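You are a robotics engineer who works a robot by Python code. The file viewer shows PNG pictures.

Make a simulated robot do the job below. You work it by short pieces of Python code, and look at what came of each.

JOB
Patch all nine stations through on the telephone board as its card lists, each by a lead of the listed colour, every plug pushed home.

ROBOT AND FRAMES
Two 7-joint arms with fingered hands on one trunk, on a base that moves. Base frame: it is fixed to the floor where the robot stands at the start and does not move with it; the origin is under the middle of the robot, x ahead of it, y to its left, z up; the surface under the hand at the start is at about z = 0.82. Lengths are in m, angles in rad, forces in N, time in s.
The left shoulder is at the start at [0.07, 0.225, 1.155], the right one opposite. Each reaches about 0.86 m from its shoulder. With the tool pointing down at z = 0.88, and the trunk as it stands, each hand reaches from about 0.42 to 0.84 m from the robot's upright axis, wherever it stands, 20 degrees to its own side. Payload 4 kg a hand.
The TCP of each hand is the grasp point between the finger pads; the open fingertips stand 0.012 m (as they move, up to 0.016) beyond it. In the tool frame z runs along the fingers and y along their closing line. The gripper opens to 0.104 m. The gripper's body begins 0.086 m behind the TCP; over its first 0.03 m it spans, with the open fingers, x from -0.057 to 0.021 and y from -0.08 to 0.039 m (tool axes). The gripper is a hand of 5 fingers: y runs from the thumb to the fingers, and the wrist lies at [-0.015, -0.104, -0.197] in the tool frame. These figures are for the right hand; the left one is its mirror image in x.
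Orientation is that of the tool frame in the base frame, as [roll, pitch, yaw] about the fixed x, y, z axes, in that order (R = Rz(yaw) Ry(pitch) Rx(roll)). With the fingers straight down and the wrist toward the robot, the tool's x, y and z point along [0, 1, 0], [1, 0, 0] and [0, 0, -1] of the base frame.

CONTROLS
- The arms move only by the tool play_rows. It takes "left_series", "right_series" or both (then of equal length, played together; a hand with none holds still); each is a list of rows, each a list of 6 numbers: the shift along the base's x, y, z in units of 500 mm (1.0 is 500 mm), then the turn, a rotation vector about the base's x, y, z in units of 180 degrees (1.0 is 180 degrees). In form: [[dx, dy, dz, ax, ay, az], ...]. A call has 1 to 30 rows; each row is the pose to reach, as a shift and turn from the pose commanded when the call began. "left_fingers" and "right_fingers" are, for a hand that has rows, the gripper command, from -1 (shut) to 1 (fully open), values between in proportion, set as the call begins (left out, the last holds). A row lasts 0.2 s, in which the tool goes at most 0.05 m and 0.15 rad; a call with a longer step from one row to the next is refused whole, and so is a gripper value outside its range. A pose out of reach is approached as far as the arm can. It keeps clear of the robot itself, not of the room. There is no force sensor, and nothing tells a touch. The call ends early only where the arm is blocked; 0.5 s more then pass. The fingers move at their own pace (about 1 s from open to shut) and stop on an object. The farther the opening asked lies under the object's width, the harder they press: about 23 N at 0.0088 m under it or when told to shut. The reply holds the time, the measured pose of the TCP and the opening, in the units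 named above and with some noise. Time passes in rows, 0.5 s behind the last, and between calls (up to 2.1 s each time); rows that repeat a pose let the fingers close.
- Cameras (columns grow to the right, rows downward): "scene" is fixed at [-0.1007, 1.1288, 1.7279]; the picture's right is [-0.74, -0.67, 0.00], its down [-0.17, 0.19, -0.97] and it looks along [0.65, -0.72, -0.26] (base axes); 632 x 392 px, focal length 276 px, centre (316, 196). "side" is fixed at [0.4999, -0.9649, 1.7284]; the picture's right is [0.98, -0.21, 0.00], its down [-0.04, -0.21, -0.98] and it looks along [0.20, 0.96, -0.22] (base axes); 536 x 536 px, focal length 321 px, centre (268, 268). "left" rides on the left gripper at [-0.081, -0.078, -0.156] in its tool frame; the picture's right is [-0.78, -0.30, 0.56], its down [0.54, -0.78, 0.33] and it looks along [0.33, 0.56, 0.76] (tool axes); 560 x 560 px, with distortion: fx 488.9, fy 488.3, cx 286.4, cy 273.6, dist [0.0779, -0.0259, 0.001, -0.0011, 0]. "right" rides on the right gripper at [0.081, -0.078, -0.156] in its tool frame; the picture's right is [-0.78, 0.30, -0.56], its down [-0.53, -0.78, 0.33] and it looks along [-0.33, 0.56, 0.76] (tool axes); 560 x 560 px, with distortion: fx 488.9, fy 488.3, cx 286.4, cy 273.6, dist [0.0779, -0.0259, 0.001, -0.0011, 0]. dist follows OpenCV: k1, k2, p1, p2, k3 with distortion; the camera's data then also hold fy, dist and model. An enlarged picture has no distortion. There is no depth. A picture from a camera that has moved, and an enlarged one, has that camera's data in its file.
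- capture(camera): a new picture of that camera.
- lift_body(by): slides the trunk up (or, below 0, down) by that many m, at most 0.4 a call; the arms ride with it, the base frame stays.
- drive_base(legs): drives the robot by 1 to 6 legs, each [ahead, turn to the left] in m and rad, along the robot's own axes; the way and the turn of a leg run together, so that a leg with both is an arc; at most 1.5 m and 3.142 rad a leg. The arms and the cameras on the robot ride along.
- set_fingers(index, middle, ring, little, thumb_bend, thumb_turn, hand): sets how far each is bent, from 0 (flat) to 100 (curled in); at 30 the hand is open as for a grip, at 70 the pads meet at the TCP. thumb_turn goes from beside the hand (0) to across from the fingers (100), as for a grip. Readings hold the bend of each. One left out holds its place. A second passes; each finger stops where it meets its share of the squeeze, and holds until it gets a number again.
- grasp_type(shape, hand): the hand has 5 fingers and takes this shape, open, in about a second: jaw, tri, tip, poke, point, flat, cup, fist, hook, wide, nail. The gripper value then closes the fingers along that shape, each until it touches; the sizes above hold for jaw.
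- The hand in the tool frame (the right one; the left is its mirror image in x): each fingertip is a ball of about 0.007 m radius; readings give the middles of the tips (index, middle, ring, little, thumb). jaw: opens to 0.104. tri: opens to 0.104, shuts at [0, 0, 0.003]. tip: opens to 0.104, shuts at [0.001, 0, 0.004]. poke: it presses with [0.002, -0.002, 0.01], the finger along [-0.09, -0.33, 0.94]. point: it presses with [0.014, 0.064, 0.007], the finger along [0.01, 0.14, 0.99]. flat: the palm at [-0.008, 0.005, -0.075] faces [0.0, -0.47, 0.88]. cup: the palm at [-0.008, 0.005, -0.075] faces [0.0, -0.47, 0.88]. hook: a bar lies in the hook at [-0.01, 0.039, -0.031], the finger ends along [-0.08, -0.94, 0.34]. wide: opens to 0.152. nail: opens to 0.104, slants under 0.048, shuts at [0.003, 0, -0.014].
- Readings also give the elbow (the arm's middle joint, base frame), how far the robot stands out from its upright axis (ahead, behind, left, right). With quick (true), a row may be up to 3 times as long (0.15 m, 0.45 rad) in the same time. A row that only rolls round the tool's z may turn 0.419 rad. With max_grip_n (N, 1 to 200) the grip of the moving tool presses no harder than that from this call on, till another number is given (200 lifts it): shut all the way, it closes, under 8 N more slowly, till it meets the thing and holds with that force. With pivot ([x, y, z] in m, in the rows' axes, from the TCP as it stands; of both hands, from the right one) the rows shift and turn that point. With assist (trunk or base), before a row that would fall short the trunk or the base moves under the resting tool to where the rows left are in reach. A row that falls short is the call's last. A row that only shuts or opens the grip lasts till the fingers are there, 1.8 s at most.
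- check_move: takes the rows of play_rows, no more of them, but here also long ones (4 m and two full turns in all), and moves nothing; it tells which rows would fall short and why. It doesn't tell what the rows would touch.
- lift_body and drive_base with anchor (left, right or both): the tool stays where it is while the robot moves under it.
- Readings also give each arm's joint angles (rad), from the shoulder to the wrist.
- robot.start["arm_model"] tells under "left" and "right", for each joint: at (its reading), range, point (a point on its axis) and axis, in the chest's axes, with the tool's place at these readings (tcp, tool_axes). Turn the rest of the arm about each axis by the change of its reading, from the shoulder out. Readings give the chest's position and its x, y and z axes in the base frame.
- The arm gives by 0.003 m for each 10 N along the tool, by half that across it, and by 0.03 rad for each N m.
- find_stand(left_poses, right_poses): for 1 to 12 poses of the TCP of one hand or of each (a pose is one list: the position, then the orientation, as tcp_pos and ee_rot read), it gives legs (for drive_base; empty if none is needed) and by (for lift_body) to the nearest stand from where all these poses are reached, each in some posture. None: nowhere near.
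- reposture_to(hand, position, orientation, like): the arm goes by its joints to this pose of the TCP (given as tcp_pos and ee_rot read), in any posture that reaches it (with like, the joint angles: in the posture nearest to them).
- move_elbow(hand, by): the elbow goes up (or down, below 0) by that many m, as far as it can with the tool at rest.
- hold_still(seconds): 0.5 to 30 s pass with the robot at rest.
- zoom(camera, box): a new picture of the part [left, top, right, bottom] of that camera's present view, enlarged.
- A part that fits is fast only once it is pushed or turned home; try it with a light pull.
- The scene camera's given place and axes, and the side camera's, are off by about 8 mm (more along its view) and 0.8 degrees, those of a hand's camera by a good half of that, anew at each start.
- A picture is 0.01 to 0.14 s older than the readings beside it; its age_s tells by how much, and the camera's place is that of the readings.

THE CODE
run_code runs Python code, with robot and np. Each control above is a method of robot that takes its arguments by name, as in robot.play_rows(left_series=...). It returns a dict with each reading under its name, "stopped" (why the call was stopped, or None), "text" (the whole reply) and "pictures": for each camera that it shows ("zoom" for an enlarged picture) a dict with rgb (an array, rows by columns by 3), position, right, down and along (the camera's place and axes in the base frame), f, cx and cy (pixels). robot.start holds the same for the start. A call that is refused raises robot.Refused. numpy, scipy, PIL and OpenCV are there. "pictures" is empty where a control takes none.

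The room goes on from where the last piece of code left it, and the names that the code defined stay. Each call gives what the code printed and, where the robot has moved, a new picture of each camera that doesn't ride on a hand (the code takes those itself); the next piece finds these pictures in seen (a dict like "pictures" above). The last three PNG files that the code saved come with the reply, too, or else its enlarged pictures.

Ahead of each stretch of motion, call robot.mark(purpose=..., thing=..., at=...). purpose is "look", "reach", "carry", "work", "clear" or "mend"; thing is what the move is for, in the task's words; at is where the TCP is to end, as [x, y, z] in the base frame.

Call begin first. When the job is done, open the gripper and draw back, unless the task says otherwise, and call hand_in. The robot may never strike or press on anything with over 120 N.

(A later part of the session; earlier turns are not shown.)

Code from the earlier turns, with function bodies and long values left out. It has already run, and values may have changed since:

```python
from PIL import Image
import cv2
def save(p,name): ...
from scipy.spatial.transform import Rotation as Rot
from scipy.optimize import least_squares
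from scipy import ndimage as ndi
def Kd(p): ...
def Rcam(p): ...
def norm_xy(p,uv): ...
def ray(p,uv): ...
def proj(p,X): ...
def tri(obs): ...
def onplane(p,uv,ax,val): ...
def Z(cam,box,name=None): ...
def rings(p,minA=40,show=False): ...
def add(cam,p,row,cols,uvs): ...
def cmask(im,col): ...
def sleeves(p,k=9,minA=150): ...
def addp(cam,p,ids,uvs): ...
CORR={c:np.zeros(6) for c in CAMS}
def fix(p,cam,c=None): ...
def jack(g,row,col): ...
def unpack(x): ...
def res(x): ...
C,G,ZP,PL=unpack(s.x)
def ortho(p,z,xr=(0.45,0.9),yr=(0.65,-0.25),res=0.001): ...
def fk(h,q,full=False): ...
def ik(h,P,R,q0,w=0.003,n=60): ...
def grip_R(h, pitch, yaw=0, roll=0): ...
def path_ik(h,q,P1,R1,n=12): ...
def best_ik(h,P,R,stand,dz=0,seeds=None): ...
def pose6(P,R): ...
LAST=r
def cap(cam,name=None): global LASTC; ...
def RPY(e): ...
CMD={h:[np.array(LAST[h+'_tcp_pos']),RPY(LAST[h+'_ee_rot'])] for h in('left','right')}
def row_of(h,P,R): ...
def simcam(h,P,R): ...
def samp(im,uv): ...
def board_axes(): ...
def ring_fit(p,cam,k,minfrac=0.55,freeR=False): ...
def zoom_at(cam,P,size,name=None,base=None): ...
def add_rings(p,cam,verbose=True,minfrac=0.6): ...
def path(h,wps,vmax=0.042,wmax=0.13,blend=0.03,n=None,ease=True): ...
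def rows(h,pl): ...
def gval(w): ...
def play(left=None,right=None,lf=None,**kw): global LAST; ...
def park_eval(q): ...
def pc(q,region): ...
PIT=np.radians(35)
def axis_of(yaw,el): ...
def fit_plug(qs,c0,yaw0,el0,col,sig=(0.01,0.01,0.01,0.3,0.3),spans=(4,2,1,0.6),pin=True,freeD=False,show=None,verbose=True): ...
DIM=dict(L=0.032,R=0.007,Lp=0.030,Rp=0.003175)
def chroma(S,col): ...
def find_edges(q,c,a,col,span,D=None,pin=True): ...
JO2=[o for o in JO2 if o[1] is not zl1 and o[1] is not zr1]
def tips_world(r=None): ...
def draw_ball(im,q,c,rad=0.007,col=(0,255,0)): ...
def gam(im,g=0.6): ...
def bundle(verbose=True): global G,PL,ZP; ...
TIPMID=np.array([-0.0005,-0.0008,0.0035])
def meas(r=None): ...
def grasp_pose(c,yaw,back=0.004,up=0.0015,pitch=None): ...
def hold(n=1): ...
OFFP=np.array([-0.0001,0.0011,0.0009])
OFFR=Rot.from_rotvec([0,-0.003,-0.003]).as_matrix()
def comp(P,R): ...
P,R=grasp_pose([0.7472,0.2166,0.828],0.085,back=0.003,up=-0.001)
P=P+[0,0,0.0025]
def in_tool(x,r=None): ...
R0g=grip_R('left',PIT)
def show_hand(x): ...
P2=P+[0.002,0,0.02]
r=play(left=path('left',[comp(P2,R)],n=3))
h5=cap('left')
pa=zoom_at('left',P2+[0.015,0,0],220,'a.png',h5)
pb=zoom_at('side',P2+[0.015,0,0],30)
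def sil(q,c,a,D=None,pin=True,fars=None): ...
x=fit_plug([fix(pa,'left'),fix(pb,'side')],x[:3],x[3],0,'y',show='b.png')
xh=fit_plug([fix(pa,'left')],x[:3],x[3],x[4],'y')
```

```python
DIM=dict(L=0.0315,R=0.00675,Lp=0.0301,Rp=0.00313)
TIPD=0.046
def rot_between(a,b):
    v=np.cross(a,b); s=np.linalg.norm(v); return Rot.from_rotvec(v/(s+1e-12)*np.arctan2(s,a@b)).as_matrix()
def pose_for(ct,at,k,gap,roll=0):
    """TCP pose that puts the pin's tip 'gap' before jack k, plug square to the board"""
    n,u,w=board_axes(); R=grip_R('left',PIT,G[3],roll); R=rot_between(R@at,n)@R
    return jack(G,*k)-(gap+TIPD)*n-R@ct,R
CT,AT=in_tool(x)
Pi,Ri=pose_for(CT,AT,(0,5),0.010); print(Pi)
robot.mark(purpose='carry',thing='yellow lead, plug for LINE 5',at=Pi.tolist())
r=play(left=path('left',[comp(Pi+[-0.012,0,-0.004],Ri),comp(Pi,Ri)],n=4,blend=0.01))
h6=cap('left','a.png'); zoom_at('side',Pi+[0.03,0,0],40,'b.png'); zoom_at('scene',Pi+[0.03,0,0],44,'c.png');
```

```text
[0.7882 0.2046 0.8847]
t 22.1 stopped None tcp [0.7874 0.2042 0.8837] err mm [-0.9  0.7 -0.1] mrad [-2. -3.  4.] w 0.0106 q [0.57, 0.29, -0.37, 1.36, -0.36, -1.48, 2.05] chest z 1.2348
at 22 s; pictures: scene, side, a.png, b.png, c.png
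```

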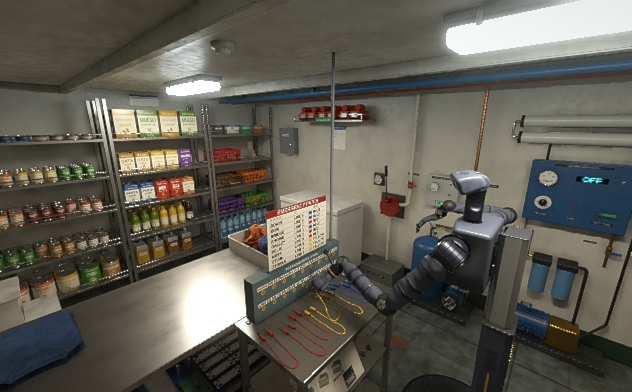

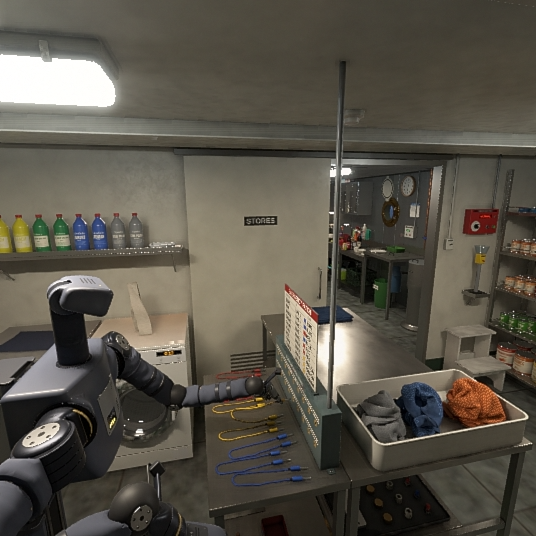

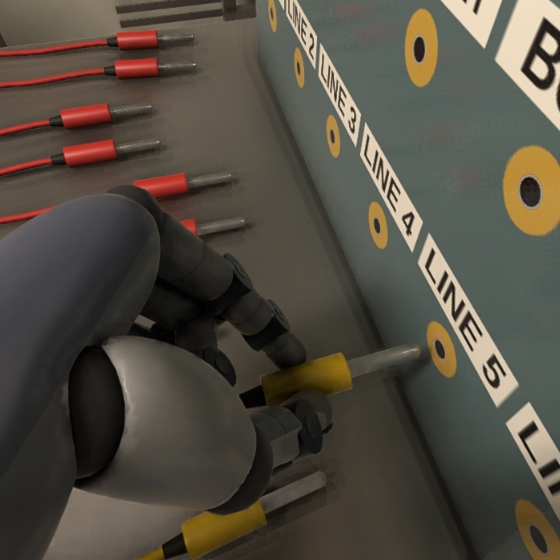

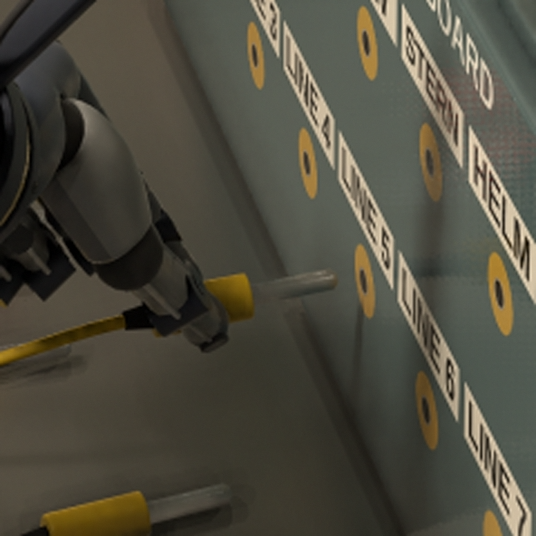

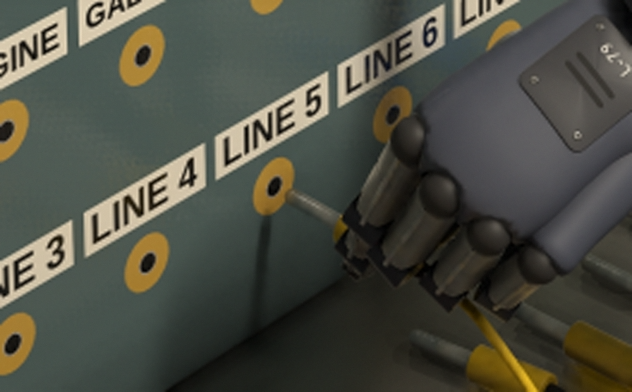

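```python
RR=0.011
def pnp_hand(ps,verbose=True):
    """pose correction of the hand camera from the rings in pictures ps (same pose)"""
    obs=[]
    for p in ps:
        for row in(0,1):
            for c in range(1,10):
                f=ring_fit(p,'left',(row,c),0.6)
                if f and f['rms']<0.0002 and abs(f['rad']-RR)<0.0006: obs.append((p,(row,c),f['uv']))
    def res(e): return np.concatenate([(proj(fix(p,'left',CORR['left']+e),jack(G,*k))[0]-uv)/0.5 for p,k,uv in obs]+[e/np.array([0.0025]*3+[0.0007]*3)])
    s=least_squares(res,np.zeros(6),x_scale=0.001,loss='soft_l1')
    if verbose: print('pnp',[k for _,k,_ in obs],np.round(s.x*1000,1),'res px',np.round(np.abs(s.fun[:-6]).max()*0.5,1) if obs else None)
    return s.x,obs
def ring_centroid(q,k):
    n,u,w=board_axes(); c0=jack(G,*k); off=np.zeros(2)
    g=np.arange(-0.0145,0.01451,0.0003); A,B=np.meshgrid(g,g); m=(A*A+B*B)<0.0145**2; A=A[m];B=B[m]
    for it in range(3):
        S=samp(q['rgb'],proj(q,c0+(A+off[0])[:,None]*u+(B+off[1])[:,None]*w)); f=S[:,0]-S[:,2]
        rr=np.hypot(A,B); hi=np.median(f[(rr>0.006)&(rr<0.009)]); wt=np.clip((f-0.35*hi)/(0.35*hi),0,1); wt[rr<0.0065]=1
        off=off+np.array([(wt*A).sum(),(wt*B).sum()])/wt.sum()
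    return proj(q,c0+off[0]*u+off[1]*w)[0]-proj(q,c0)[0]
zA=Z('left',[240,0,480,240]); zB=Z('left',[360,110,560,310]); zC=Z('left',[250,260,480,490]); zD=Z('left',[400,400,560,560])
e,obs=pnp_hand([zA,zB,zC,zD])
for p,k,uv in obs: JO2.append(('left',p,k,uv))
pS=zoom_at('side',Pi+[0.03,0,0],40); pC=zoom_at('scene',Pi+[0.03,0,0],44)
for cam,p,ks in [('side',pS,[(0,3),(0,4),(0,5),(0,6),(1,5),(1,7)]),('scene',pC,[(0,4),(0,5),(1,4)])]:
    q=fix(p,cam); print(cam,[np.round(ring_centroid(q,k),2).tolist() for k in ks],q['f']/((Pi-q['position'])@q['along'])/1000)
```

```text
pnp [(0, 2), (0, 3), (0, 4), (1, 4), (0, 4), (1, 5), (0, 5)] [ 0.7  1.4  1.  -0.4  0.5 -0.8] res px 0.3
side [[0.15, 0.59], [0.18, 0.47], [0.32, 0.06], [0.64, 0.95], [0.27, 0.39], [0.45, 0.03]] 3.142765201638302
scene [[0.65, 0.43], [0.76, 0.1], [0.83, 0.69]] 2.7228488724379822
at 22 s; pictures: 126_zoom.png, 128_zoom.png, 130_zoom.png
```

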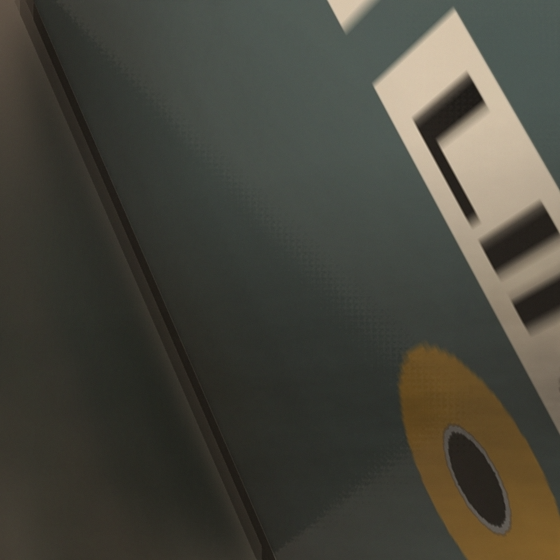

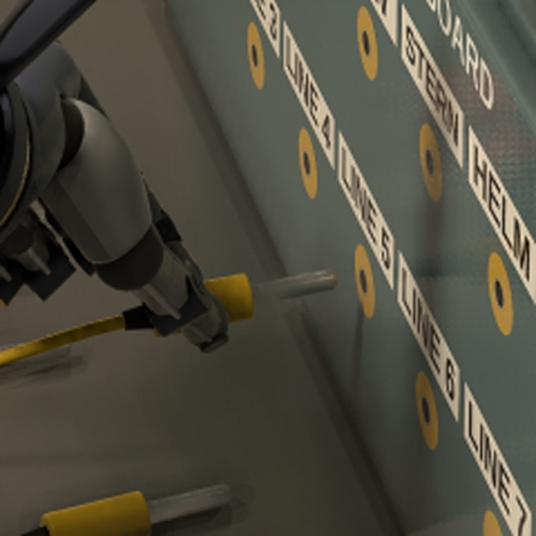

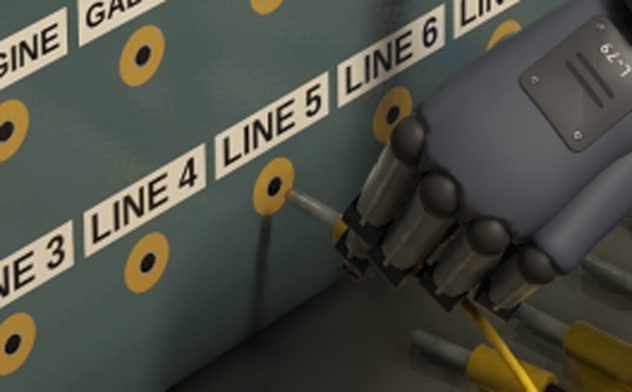

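```python
def shifted(p,cam,d):
    q=fix(p,cam); q['cx']=q['cx']+d[0]; q['cy']=q['cy']+d[1]; return q
def rel_jack(x,k,verbose=True):
    n,u,w=board_axes(); a=axis_of(*x[3:5]); tip=x[:3]+TIPD*a; d=tip-jack(G,*k)
    o=np.array([d@n,d@u,d@w])
    if verbose: print('tip rel jack mm (in,left,up)',np.round(o*1000,2),'yaw %.3f el %.3f'%(x[3]-G[3],x[4]))
    return o
Pm,Rm=meas(); c0=Pm+Rm@CT; a0=Rm@AT
qL=fix(zC,'left',CORR['left']+e); qS=shifted(pS,'side',(0.3,0.4)); qC=shifted(pC,'scene',(0.75,0.4))
x=fit_plug([qL,qS],c0,np.arctan2(a0[1],a0[0]),np.arcsin(a0[2]),'y',show='a.png'); rel_jack(x,(0,5)); show_hand(x)
x1=fit_plug([qL],x[:3],x[3],x[4],'y'); rel_jack(x1,(0,5))
x3=fit_plug([qL,qS,qC],x[:3],x[3],x[4],'y',show='b.png',spans=(1,0.6)); rel_jack(x3,(0,5))
```

```text
plug [0.7929 0.2033 0.8815] yaw 0.044 el 0.023 sd mm [0.04 0.06 0.13] [0.002 0.004] n [70, 52] inl 102 
tip rel jack mm (in,left,up) [-8.18  2.03  0.83] yaw 0.033 el 0.023
in hand (fwd,left,up mm from TCP) [ 5.41 -1.09 -2.28] axis [1.    0.004 0.008] tipmid [ 3.7  0.  -2.2]
plug [0.7928 0.2032 0.8819] yaw 0.044 el 0.022 sd mm [0.04 0.09 0.2 ] [0.002 0.004] n [70] inl 62 
tip rel jack mm (in,left,up) [-8.29  1.87  1.2 ] yaw 0.033 el 0.022
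plug [0.7929 0.2033 0.8815] yaw 0.042 el 0.025 sd mm [0.04 0.05 0.1 ] [0.002 0.003] n [70, 52, 30] inl 123 
tip rel jack mm (in,left,up) [-8.18  1.95  0.94] yaw 0.031 el 0.025
at 22 s; pictures: a.png, b.png
```

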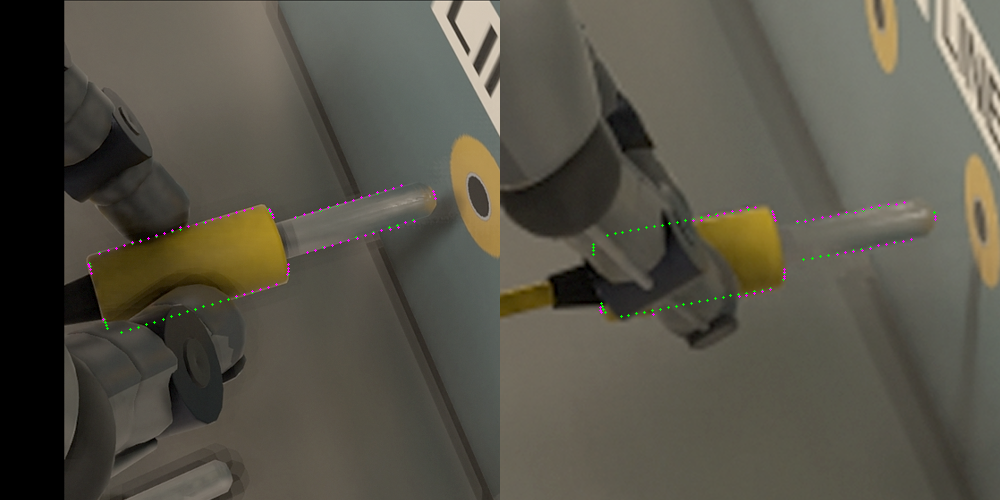

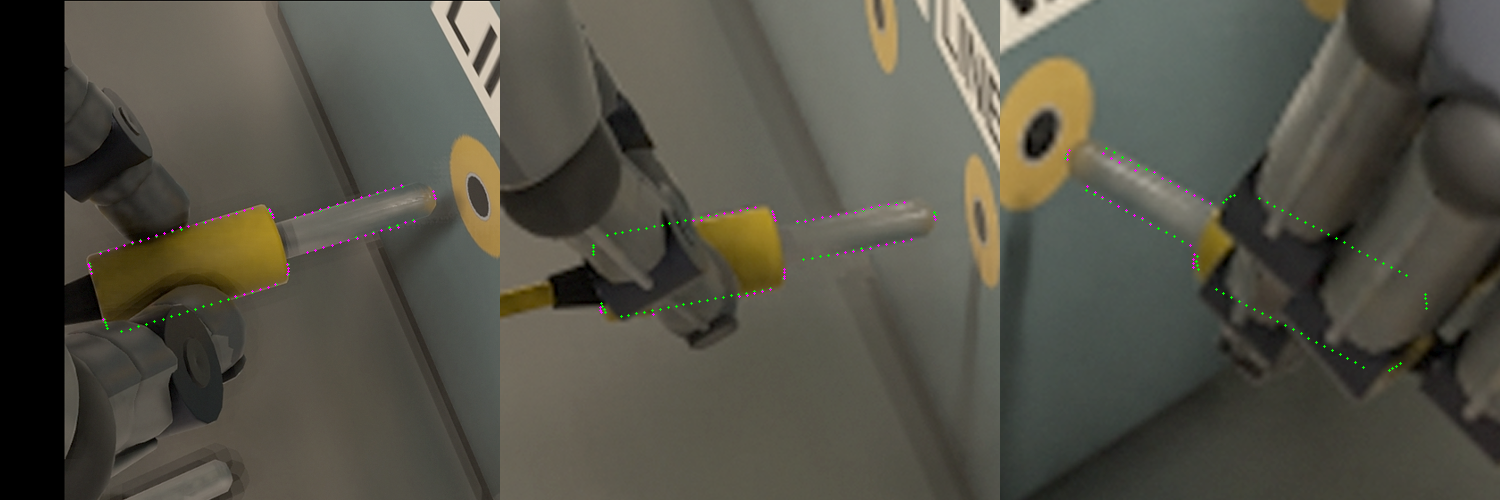

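```python
def aligned_cmd(x,k,depth,dy=0,dz=0):
    """command that moves the plug, measured at x under the present command, onto the jack's axis with its tip 'depth' inside"""
    n,u,w=board_axes(); a=axis_of(*x[3:5]); D=rot_between(a,n); tip=x[:3]+TIPD*a; Pt=CMD['left'][0]+OFFP
    return jack(G,*k)+depth*n+dy*u+dz*w+D@(Pt-tip)-OFFP, D@CMD['left'][1]
def measure(k,col,x0,show='a.png',cams=('side','scene'),spans=(3,1.5,1,0.6),store=True):
    global h_last,E_last
    h_last=cap('left'); qb=fix(h_last,'left'); ps=[]
    a=axis_of(*x0[3:5]); zP=zoom_at('left',x0[:3]+0.024*a,250,None,h_last); ps.append(zP)
    for row in(0,1):
        for c in range(max(1,k[1]-3),min(9,k[1]+1)+1):
            J=jack(G,row,c)
            if (row,c)==k or (J-qb['position'])@qb['along']<0.06: continue
            uv=proj(qb,J)[0]
            if 12<uv[0]<548 and 12<uv[1]<548 and not any(((lambda v:(v.min()>70)&(v.max()<490))(proj(fix(p,'left'),J)[0])) for p in ps): ps.append(zoom_at('left',J,230,None,h_last))
    e,obs=pnp_hand(ps); E_last=e
    if store:
        for p,kk,uv in obs: JO2.append(('left',p,kk,uv))
    qs=[fix(zP,'left',CORR['left']+e)]
    for cam in cams:
        p=zoom_at(cam,x0[:3]+0.024*a,40 if cam=='side' else 44,None,robot.start['pictures'][cam]); qs.append(shifted(p,cam,SH[cam]))
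    x=fit_plug(qs,x0[:3],x0[3],x0[4],col,show=show,spans=spans); rel_jack(x,k)
    globals()['QS']=qs
    return x
SH={'side':(0.3,0.4),'scene':(0.75,0.4)}
def moved(x,c_old,c_new):
    D=c_new[1]@c_old[1].T; c=c_new[0]+OFFP+D@(x[:3]-c_old[0]-OFFP); a=D@axis_of(*x[3:5]); return np.r_[c,np.arctan2(a[1],a[0]),np.arcsin(a[2])]
x=x3; old=list(CMD['left']); tg=aligned_cmd(x,(0,5),-0.003)
robot.mark(purpose='work',thing='yellow plug into LINE 5',at=(tg[0]+[0.033,0,0]).tolist())
r=play(left=path('left',[tg],n=2))
x=measure((0,5),'y',moved(x,old,CMD['left']))
```

```text
t 23.1 stopped None tcp [0.7919 0.2036 0.8843] err mm [-1.7  0.4  0.2] mrad [ 1. -4.  0.] w 0.0113 q [0.59, 0.29, -0.38, 1.34, -0.33, -1.47, 2.0] chest z 1.2348
pnp [(0, 5), (0, 2), (0, 3), (0, 3), (0, 4), (0, 6), (0, 3), (1, 4), (0, 4), (1, 5)] [ 0.6  1.2  0.8 -0.3 -0.7  0.2] res px 0.7
plug [0.7978 0.203  0.8817] yaw 0.012 el 0.005 sd mm [0.04 0.06 0.12] [0.002 0.004] n [70, 56, 28] inl 131 
tip rel jack mm (in,left,up) [-3.2   0.14  0.23] yaw 0.001 el 0.005
at 23 s; pictures: scene, side, a.png
```

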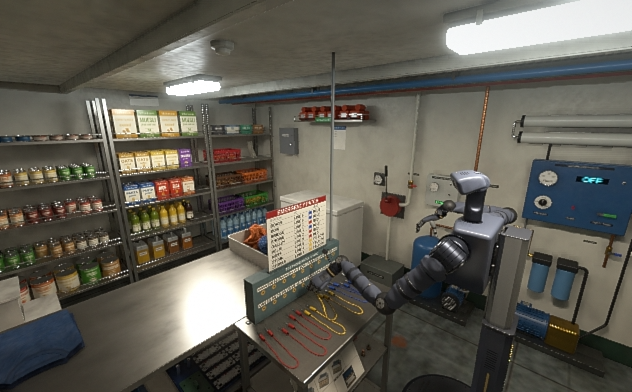

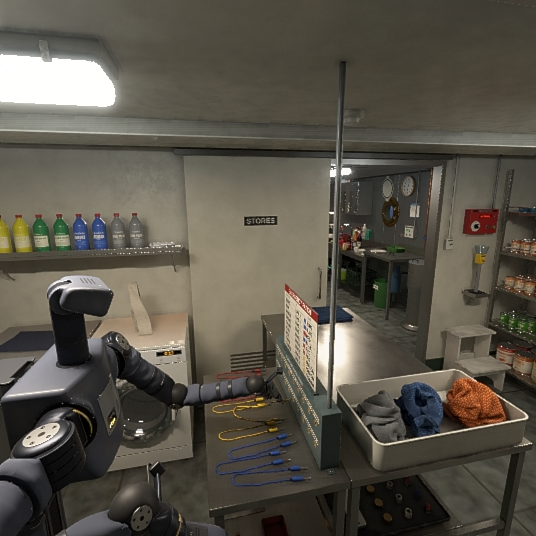

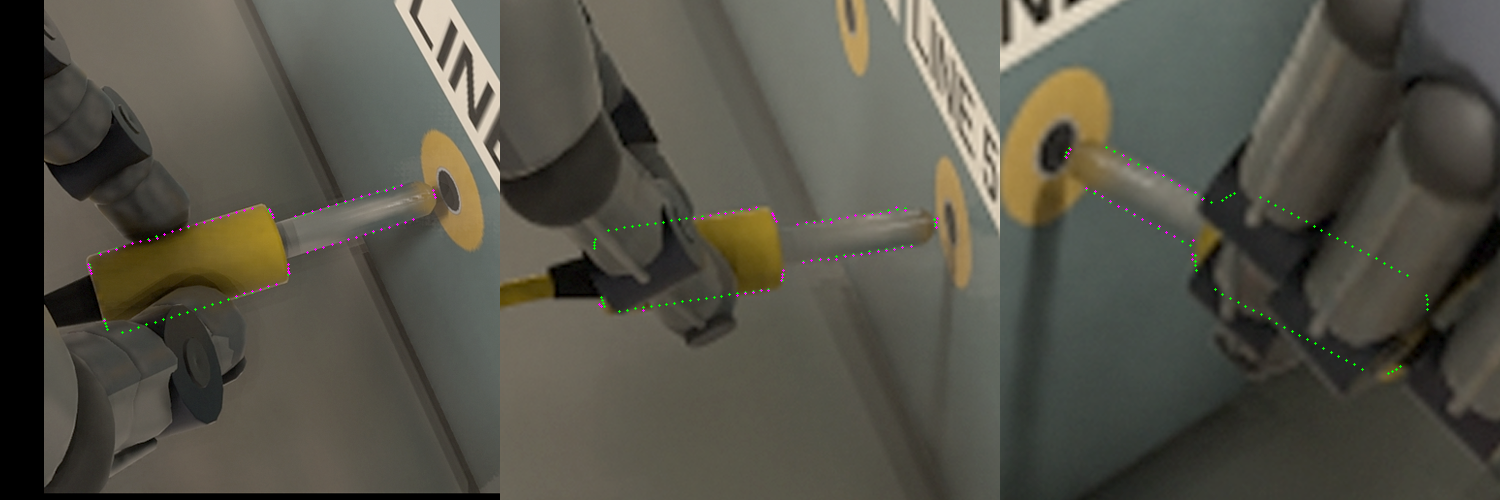

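```python
old=list(CMD['left']); tg=aligned_cmd(x,(0,5),0.015)
r=play(left=path('left',[tg],n=4,ease=False))
x=measure((0,5),'y',moved(x,old,CMD['left']),store=False); show_hand(x)
```

```text
t 24.4 stopped None tcp [0.8097 0.2048 0.8847] err mm [-2.1  1.5  0.6] mrad [-2. -2.  4.] w 0.0105 q [0.65, 0.27, -0.38, 1.25, -0.33, -1.44, 2.0] chest z 1.2358
pnp [(0, 5), (0, 3), (1, 4), (0, 4), (0, 4), (1, 5)] [-0.2  0.8  2.1 -1.3  0.9 -0.3] res px 0.4
plug [0.8128 0.203  0.8814] yaw 0.013 el 0.004 sd mm [0.03 0.04 0.08] [0.002 0.003] n [68, 58, 27] inl 123 
tip rel jack mm (in,left,up) [11.73  0.08 -0.07] yaw 0.002 el 0.004
in hand (fwd,left,up mm from TCP) [ 3.09 -1.78 -3.2 ] axis [1.    0.005 0.021] tipmid [ 3.  -1.4 -2.3]
at 24 s; pictures: scene, side, a.png
```

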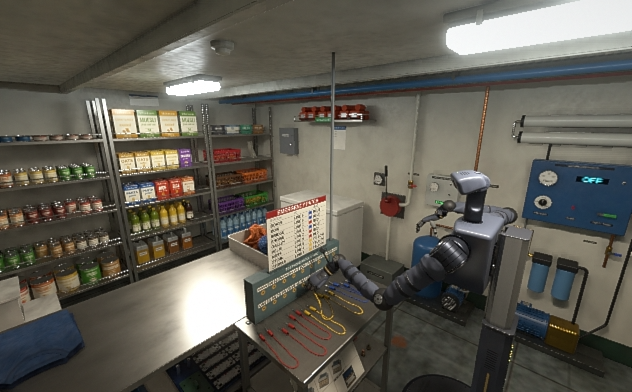

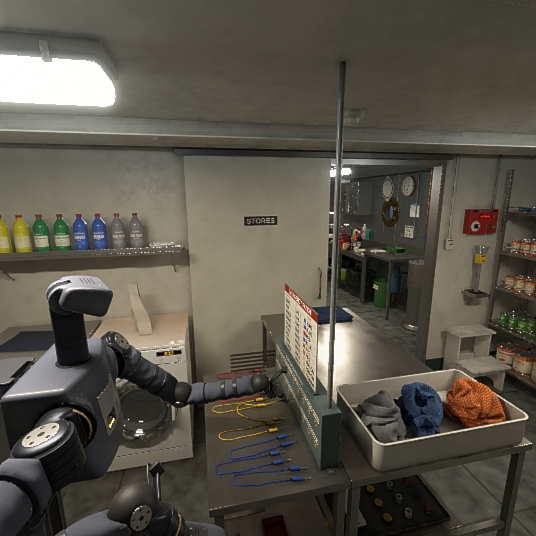

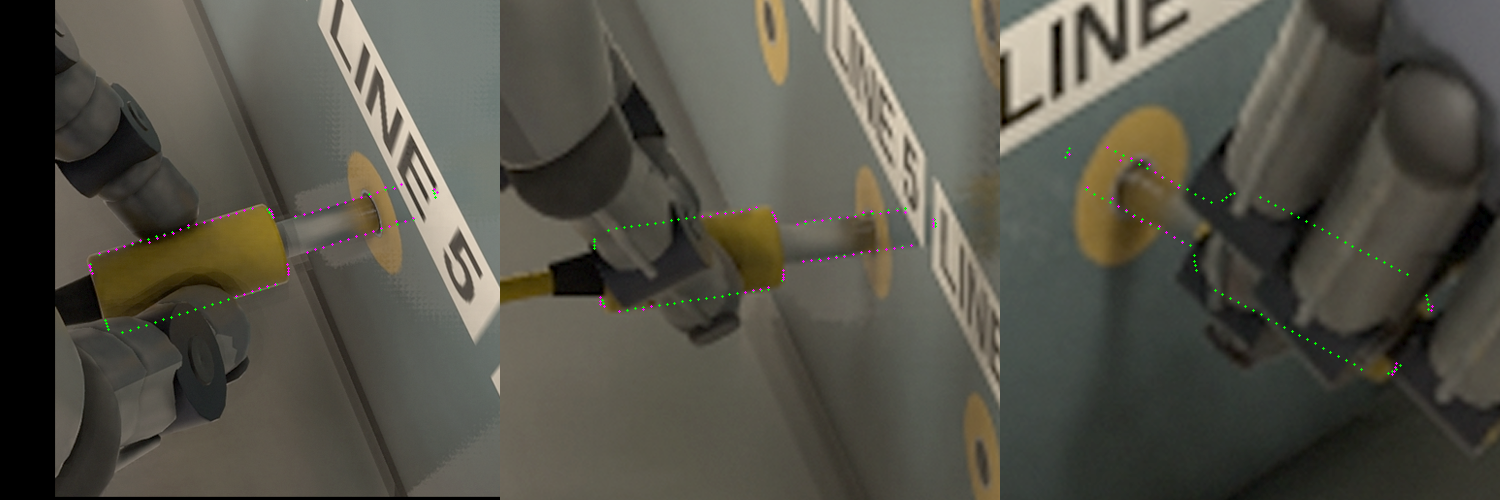

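```python
n_,u_,w_=board_axes()
old=list(CMD['left']); tg=(old[0]+n_*0.019,old[1])
r=play(left=path('left',[tg],n=4,ease=False),lf=-1,max_grip_n=12); print(r['left_fingertips'])
x=measure((0,5),'y',moved(x,old,CMD['left']),store=False); show_hand(x)
Image.fromarray(gam(QS[0]['rgb'],0.7)).save('b.png')
```

```text
t 25.7 stopped None tcp [0.8269 0.2038 0.8897] err mm [-3.9  0.3  5.6] mrad [-1. -8.  2.] w 0.0089 q [0.7, 0.25, -0.38, 1.15, -0.34, -1.4, 2.0] chest z 1.2353
[[-0.0022, 0.0064, 0.0027], [0.0072, -0.0031, -0.0588], [0.0246, -0.0052, -0.0652], [0.0375, -0.0054, -0.0702], [-0.0032, -0.0058, 0.0009]]
pnp [(1, 4), (1, 5)] [ 0.1  0.1  0.8 -0.1  0.2 -0. ] res px 0.1
plug [0.833  0.2038 0.8809] yaw 0.020 el 0.053 sd mm [0.06 0.04 0.05] [0.003 0.003] n [15, 29, 29] inl 44 
tip rel jack mm (in,left,up) [31.96  0.9   1.62] yaw 0.008 el 0.053
in hand (fwd,left,up mm from TCP) [ 6.24 -0.05 -8.73] axis [0.998 0.013 0.064] tipmid [3.2 0.3 0.1]
at 26 s; pictures: scene, side, a.png, b.png
```

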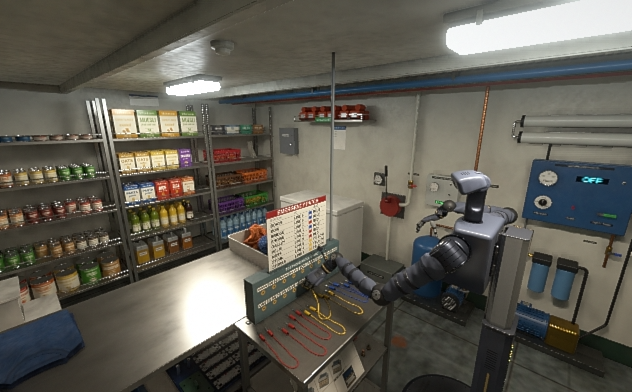

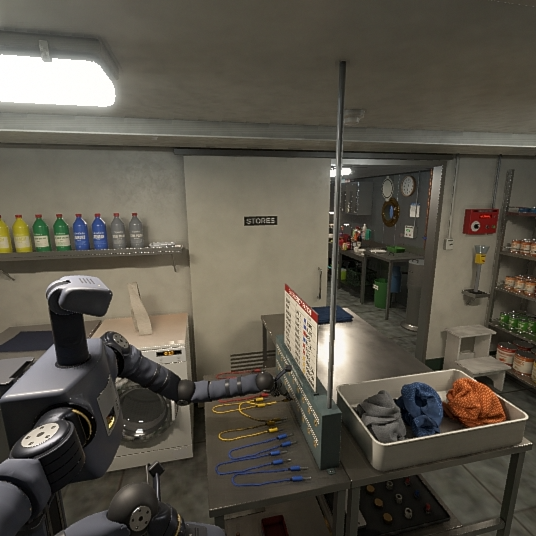

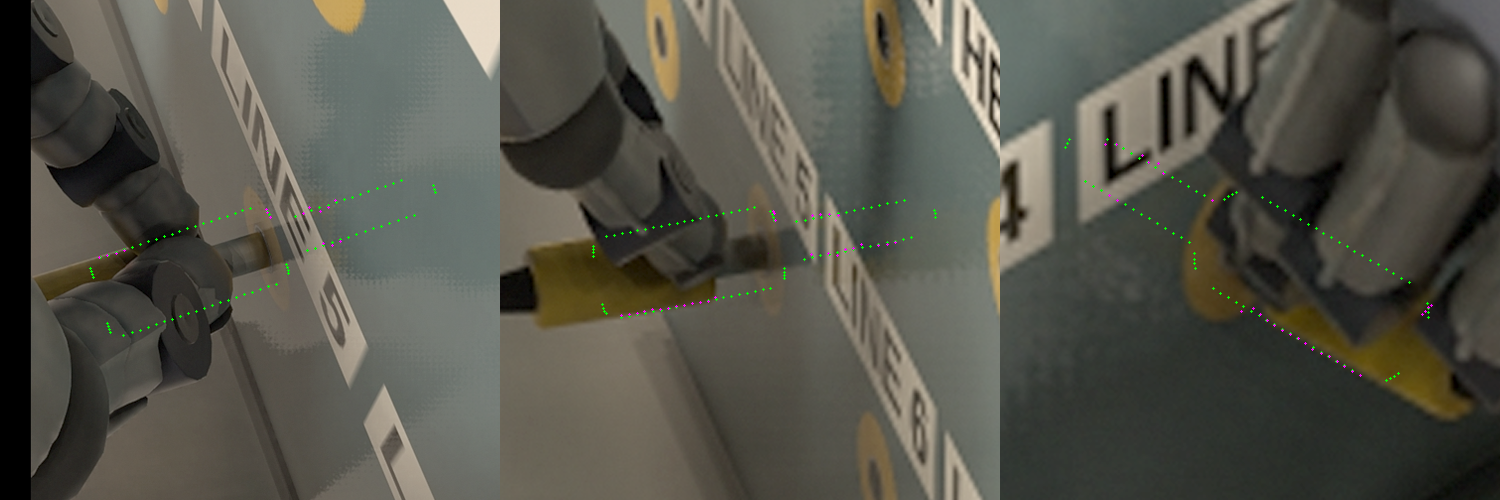

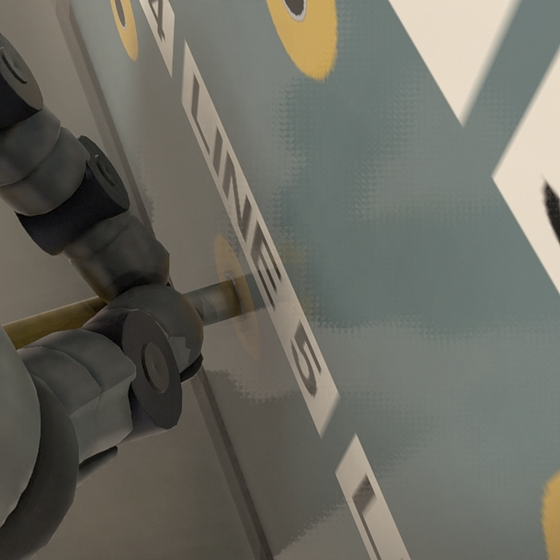

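```python
def tip_cmd(k,dist,dz=0.0,dy=0.0,R=None):
    """command with the middle between the fingertips on the axis of jack k, 'dist' before the board"""
    n,u,w=board_axes(); R=CMD['left'][1] if R is None else R
    return jack(G,*k)-dist*n+dz*w+dy*u-OFFR@R@TIPMID-OFFP, R
OFFP=np.array([-0.0006,0.0007,0.0005]); OFFR=Rot.from_rotvec([0,-0.002,0.0]).as_matrix()
Rsq=OFFR.T@grip_R('left',PIT,G[3])
tg=tip_cmd((0,5),0.0505,dz=-0.0015,R=Rsq); print(tg[0],CMD['left'][0])
robot.mark(purpose='mend',thing='yellow plug in LINE 5',at=tg[0].tolist())
r=play(left=hold(1)+path('left',[tg],n=2),lf=gval(0.022)); print(r['left_fingertips'],tips_world()[[0,4]])
def depth_scan(k,col,qs):
    n,u,w=board_axes(); J=jack(G,*k); ss=np.arange(-0.075,0.001,0.00025); prof=[]
    for q in qs:
        v=q['position']-J; e1=v-(v@n)*n; e1/=np.linalg.norm(e1); e2=np.cross(n,e1)
        f=np.max([chroma(samp(q['rgb'],proj(q,J+ss[:,None]*n+0.007*(np.cos(t)*e1+np.sin(t)*e2))),col) for t in(-0.7,-0.35,0,0.35,0.7)],0)
        prof.append(f>(50 if col=='y' else 32))
    return ss,prof
def look_in(k,col,show='a.png'):
    global h_last
    n,u,w=board_axes(); J=jack(G,*k); h_last=cap('left'); out=[]
    pL=zoom_at('left',J-0.03*n,250,None,h_last); pS=zoom_at('side',J-0.025*n,32,None,robot.start['pictures']['side']); pC=zoom_at('scene',J-0.025*n,40,None,robot.start['pictures']['scene'])
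    qs=[fix(pL,'left'),shifted(pS,'side',SH['side']),shifted(pC,'scene',SH['scene'])]
    ss,prof=depth_scan(k,col,qs)
    for nm,pr in zip(('left','side','scene'),prof):
        lab,m=ndi.label(ndi.binary_closing(pr,iterations=3)); print(nm,[(round(-ss[lab==i].min()*1000,1),round(-ss[lab==i].max()*1000,1)) for i in range(1,m+1) if (lab==i).sum()>8],end='; ')
    print()
    Image.fromarray(np.hstack([cv2.resize(gam(q['rgb'],0.7),(int(500*q['rgb'].shape[1]/q['rgb'].shape[0]),500)) for q in qs])).save(show)
    return qs
qs=look_in((0,5),'y')
```

```text
[0.7947 0.2029 0.8823] [0.8308 0.2035 0.8841]
t 27.4 stopped None tcp [0.7918 0.2032 0.8819] err mm [-2.9  0.3 -0.4] mrad [ 1. -4.  2.] w 0.0217 q [0.58, 0.3, -0.38, 1.34, -0.34, -1.47, 2.03] chest z 1.2345
[[0.0005, 0.0186, 0.0038], [0.0101, -0.0036, -0.047], [0.0245, -0.0066, -0.0549], [0.0364, -0.0084, -0.0623], [-0.0011, -0.0185, 0.0034]] [[0.7933 0.2218 0.8785]
 [0.7949 0.1847 0.8797]]
left [(np.float64(74.2), np.float64(51.7)), (np.float64(42.2), np.float64(9.5))]; side [(np.float64(74.2), np.float64(71.8)), (np.float64(44.2), np.float64(11.2))]; scene [(np.float64(33.5), np.float64(6.2)), (np.float64(2.5), np.float64(-0.0))];
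at 27 s; pictures: scene, side, a.png
```

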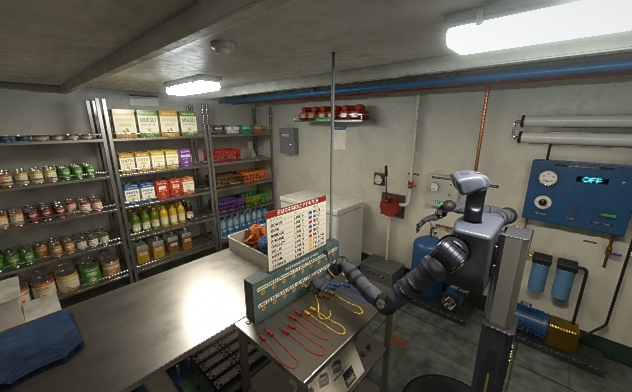

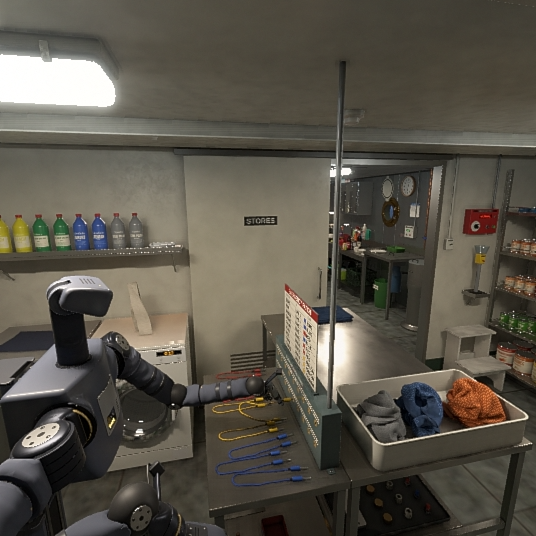

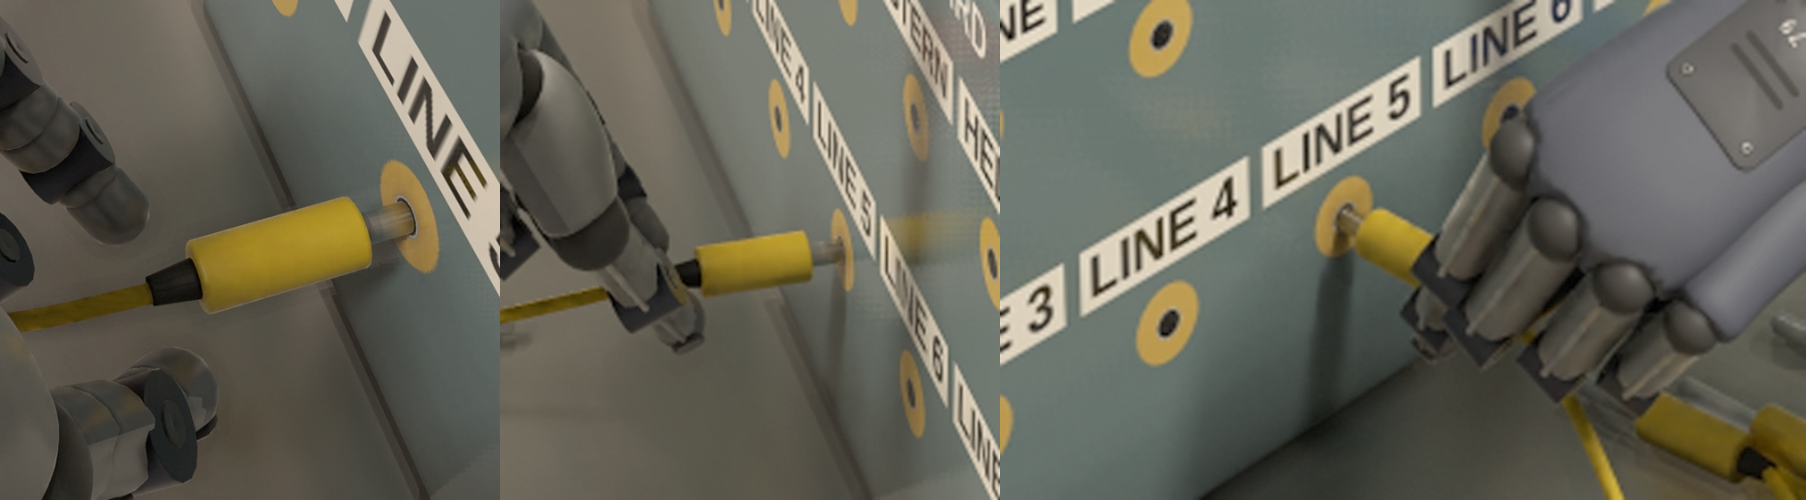

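```python
tg=tip_cmd((0,5),0.034,dz=-0.0008,R=Rsq)
robot.mark(purpose='work',thing='yellow plug into LINE 5',at=tg[0].tolist())
r=play(left=hold(1)+path('left',[tg],n=4,ease=False),lf=gval(0.005),max_grip_n=16); print(r['left_fingertips'],tips_world()[[0,4]])
qs=look_in((0,5),'y')
```

```text
t 29.7 stopped None tcp [0.8052 0.2053 0.8838] err mm [-6.   2.2  0.8] mrad [-0.  2.  6.] w 0.0063 q [0.63, 0.28, -0.38, 1.26, -0.34, -1.44, 2.02] chest z 1.2361
[[-0.0008, 0.0073, 0.0034], [0.009, -0.0028, -0.0547], [0.0246, -0.005, -0.0631], [0.0376, -0.0072, -0.0679], [0.0017, -0.0099, 0.0021]] [[0.8077 0.2126 0.8815]
 [0.8052 0.1954 0.8811]]
left [(np.float64(60.7), np.float64(45.0)), (np.float64(35.0), np.float64(3.0))]; side [(np.float64(74.2), np.float64(59.2)), (np.float64(36.5), np.float64(4.0))]; scene [(np.float64(62.7), np.float64(60.0)), (np.float64(26.7), np.float64(-0.0))];
at 30 s; pictures: scene, side, a.png
```

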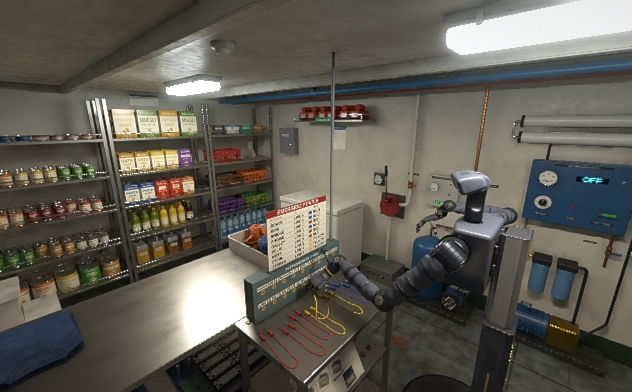

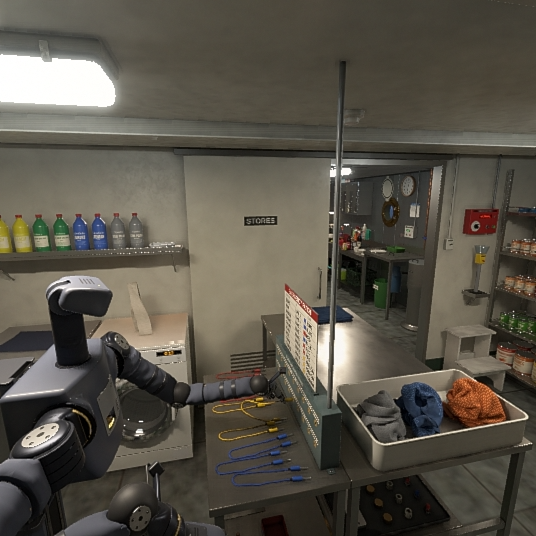

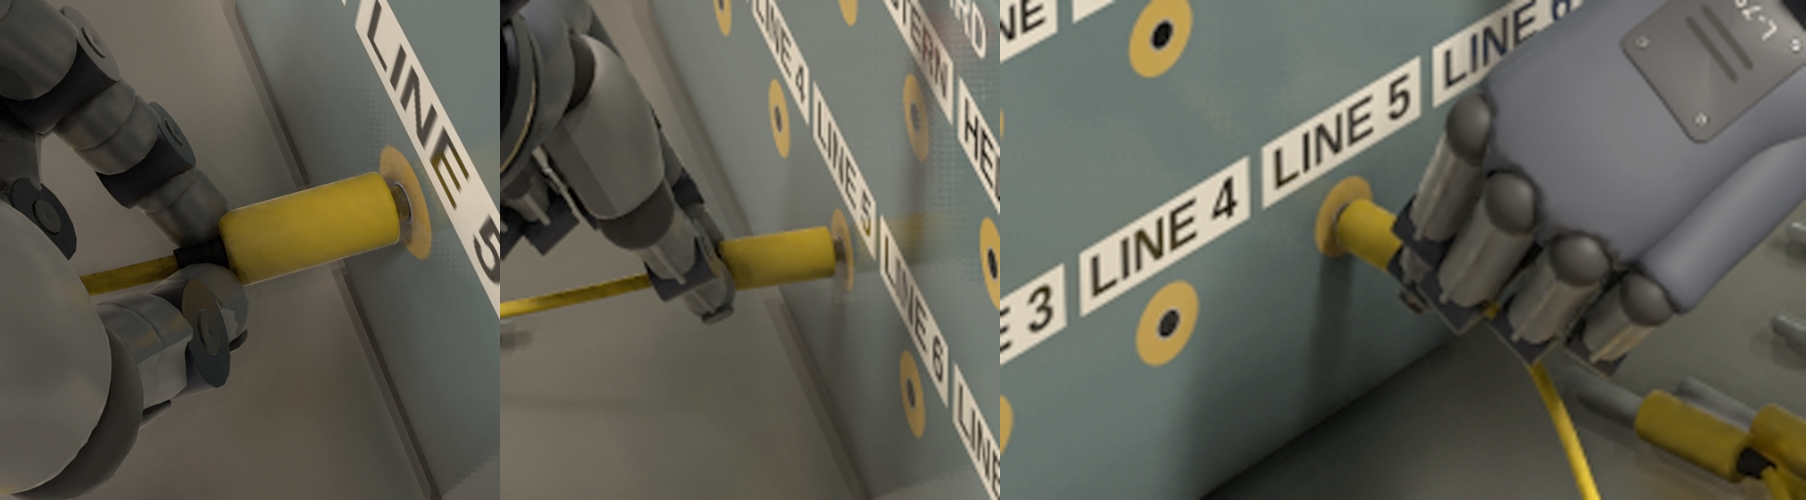

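```python
tg=tip_cmd((0,5),0.030,dz=-0.0012,R=Rsq)
r=play(left=path('left',[tg],n=2,ease=False)); print(r['left_fingertips'],tips_world()[[0,4]])
qs=look_in((0,5),'y')
```

```text
t 30.6 stopped None tcp [0.8098 0.2051 0.8826] err mm [-5.4  1.9  0. ] mrad [ 0. -1.  5.] w 0.0045 q [0.64, 0.27, -0.38, 1.24, -0.34, -1.43, 2.02] chest z 1.2361
[[-0.0015, 0.0073, 0.0037], [0.0088, -0.0038, -0.0511], [0.0248, -0.0071, -0.0594], [0.0363, -0.0079, -0.0641], [0.0006, -0.0115, 0.0031]] [[0.813  0.2125 0.8804]
 [0.8113 0.1936 0.8797]]
left [(np.float64(56.2), np.float64(41.2)), (np.float64(30.7), np.float64(-0.0))]; side [(np.float64(74.2), np.float64(54.5)), (np.float64(33.7), np.float64(-0.0))]; scene [(np.float64(58.7), np.float64(56.5)), (np.float64(23.2), np.float64(-0.0))];
at 31 s; pictures: scene, side, a.png
```

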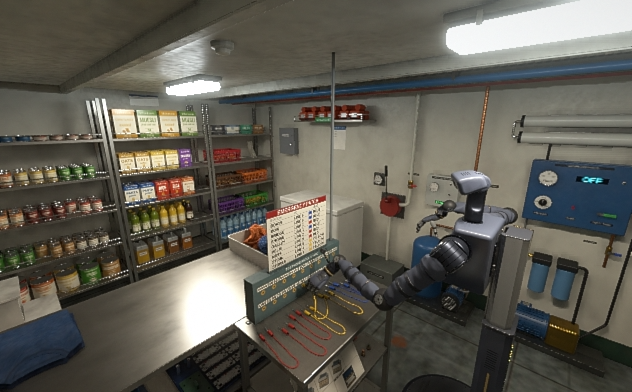

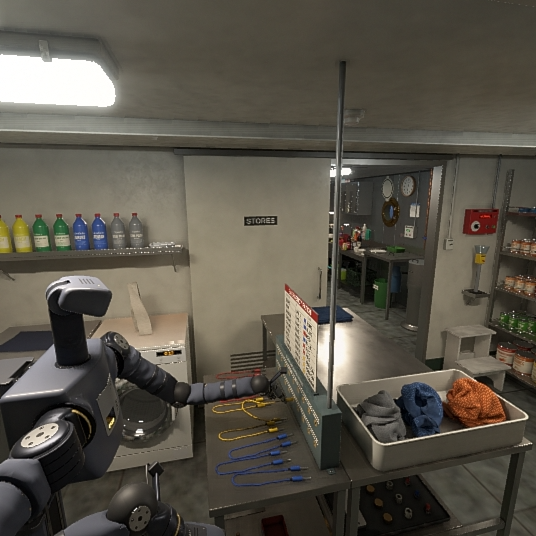

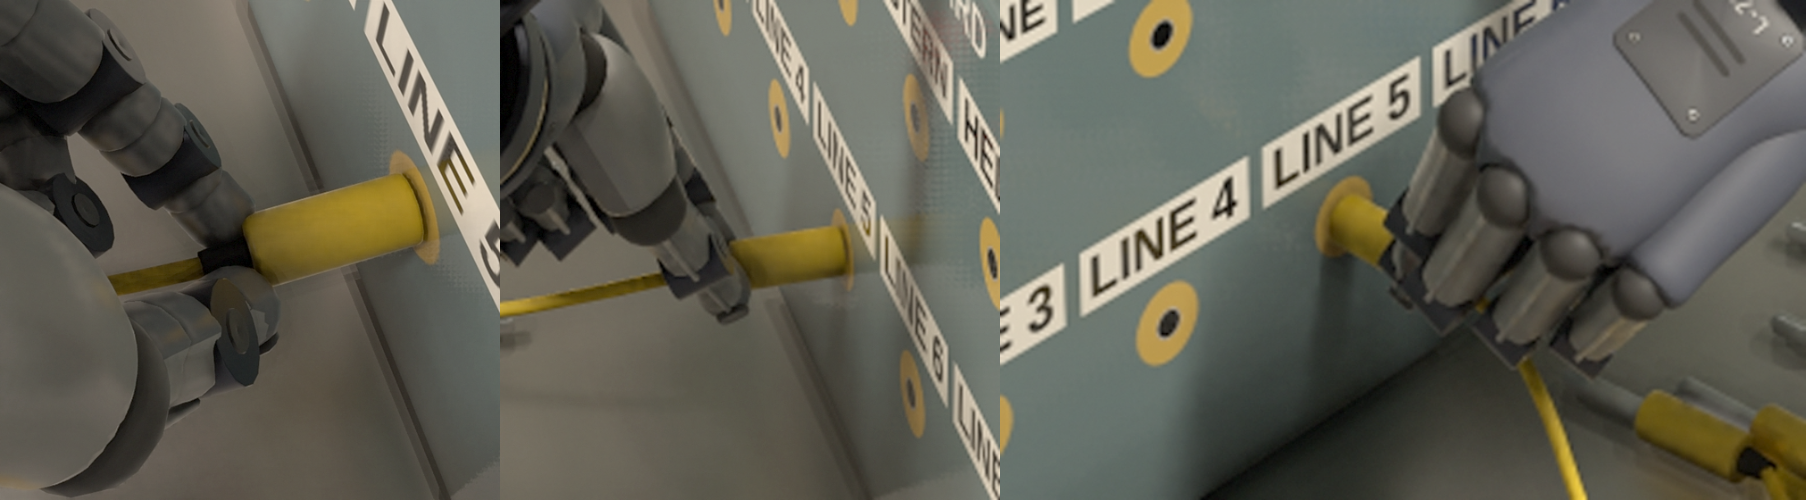

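```python
J=jack(G,0,5); sA=zoom_at('side',J-0.015*n_,16); cA=zoom_at('scene',J-0.01*n_,20); lA=zoom_at('left',J-0.005*n_,94)
tg=tip_cmd((0,5),0.0285,dz=-0.0012,R=Rsq)
r=play(left=path('left',[tg],n=1,ease=False))
sB=zoom_at('side',J-0.015*n_,16); cB=zoom_at('scene',J-0.01*n_,20); lB=zoom_at('left',J-0.005*n_,94)
Image.fromarray(np.vstack([np.hstack([cv2.resize(gam(p['rgb'],0.7),(int(400*p['rgb'].shape[1]/p['rgb'].shape[0]),400)) for p in row]) for row in[(lA,sA,cA),(lB,sB,cB)]])).save('a.png')
```

```text
t 31.1 stopped None tcp [0.8102 0.2051 0.8834] err mm [-6.5  1.9  0.8] mrad [ 3. -1.  6.] w 0.0033 q [0.65, 0.27, -0.38, 1.23, -0.34, -1.43, 2.02] chest z 1.2348
at 31 s; pictures: scene, side, a.png
```

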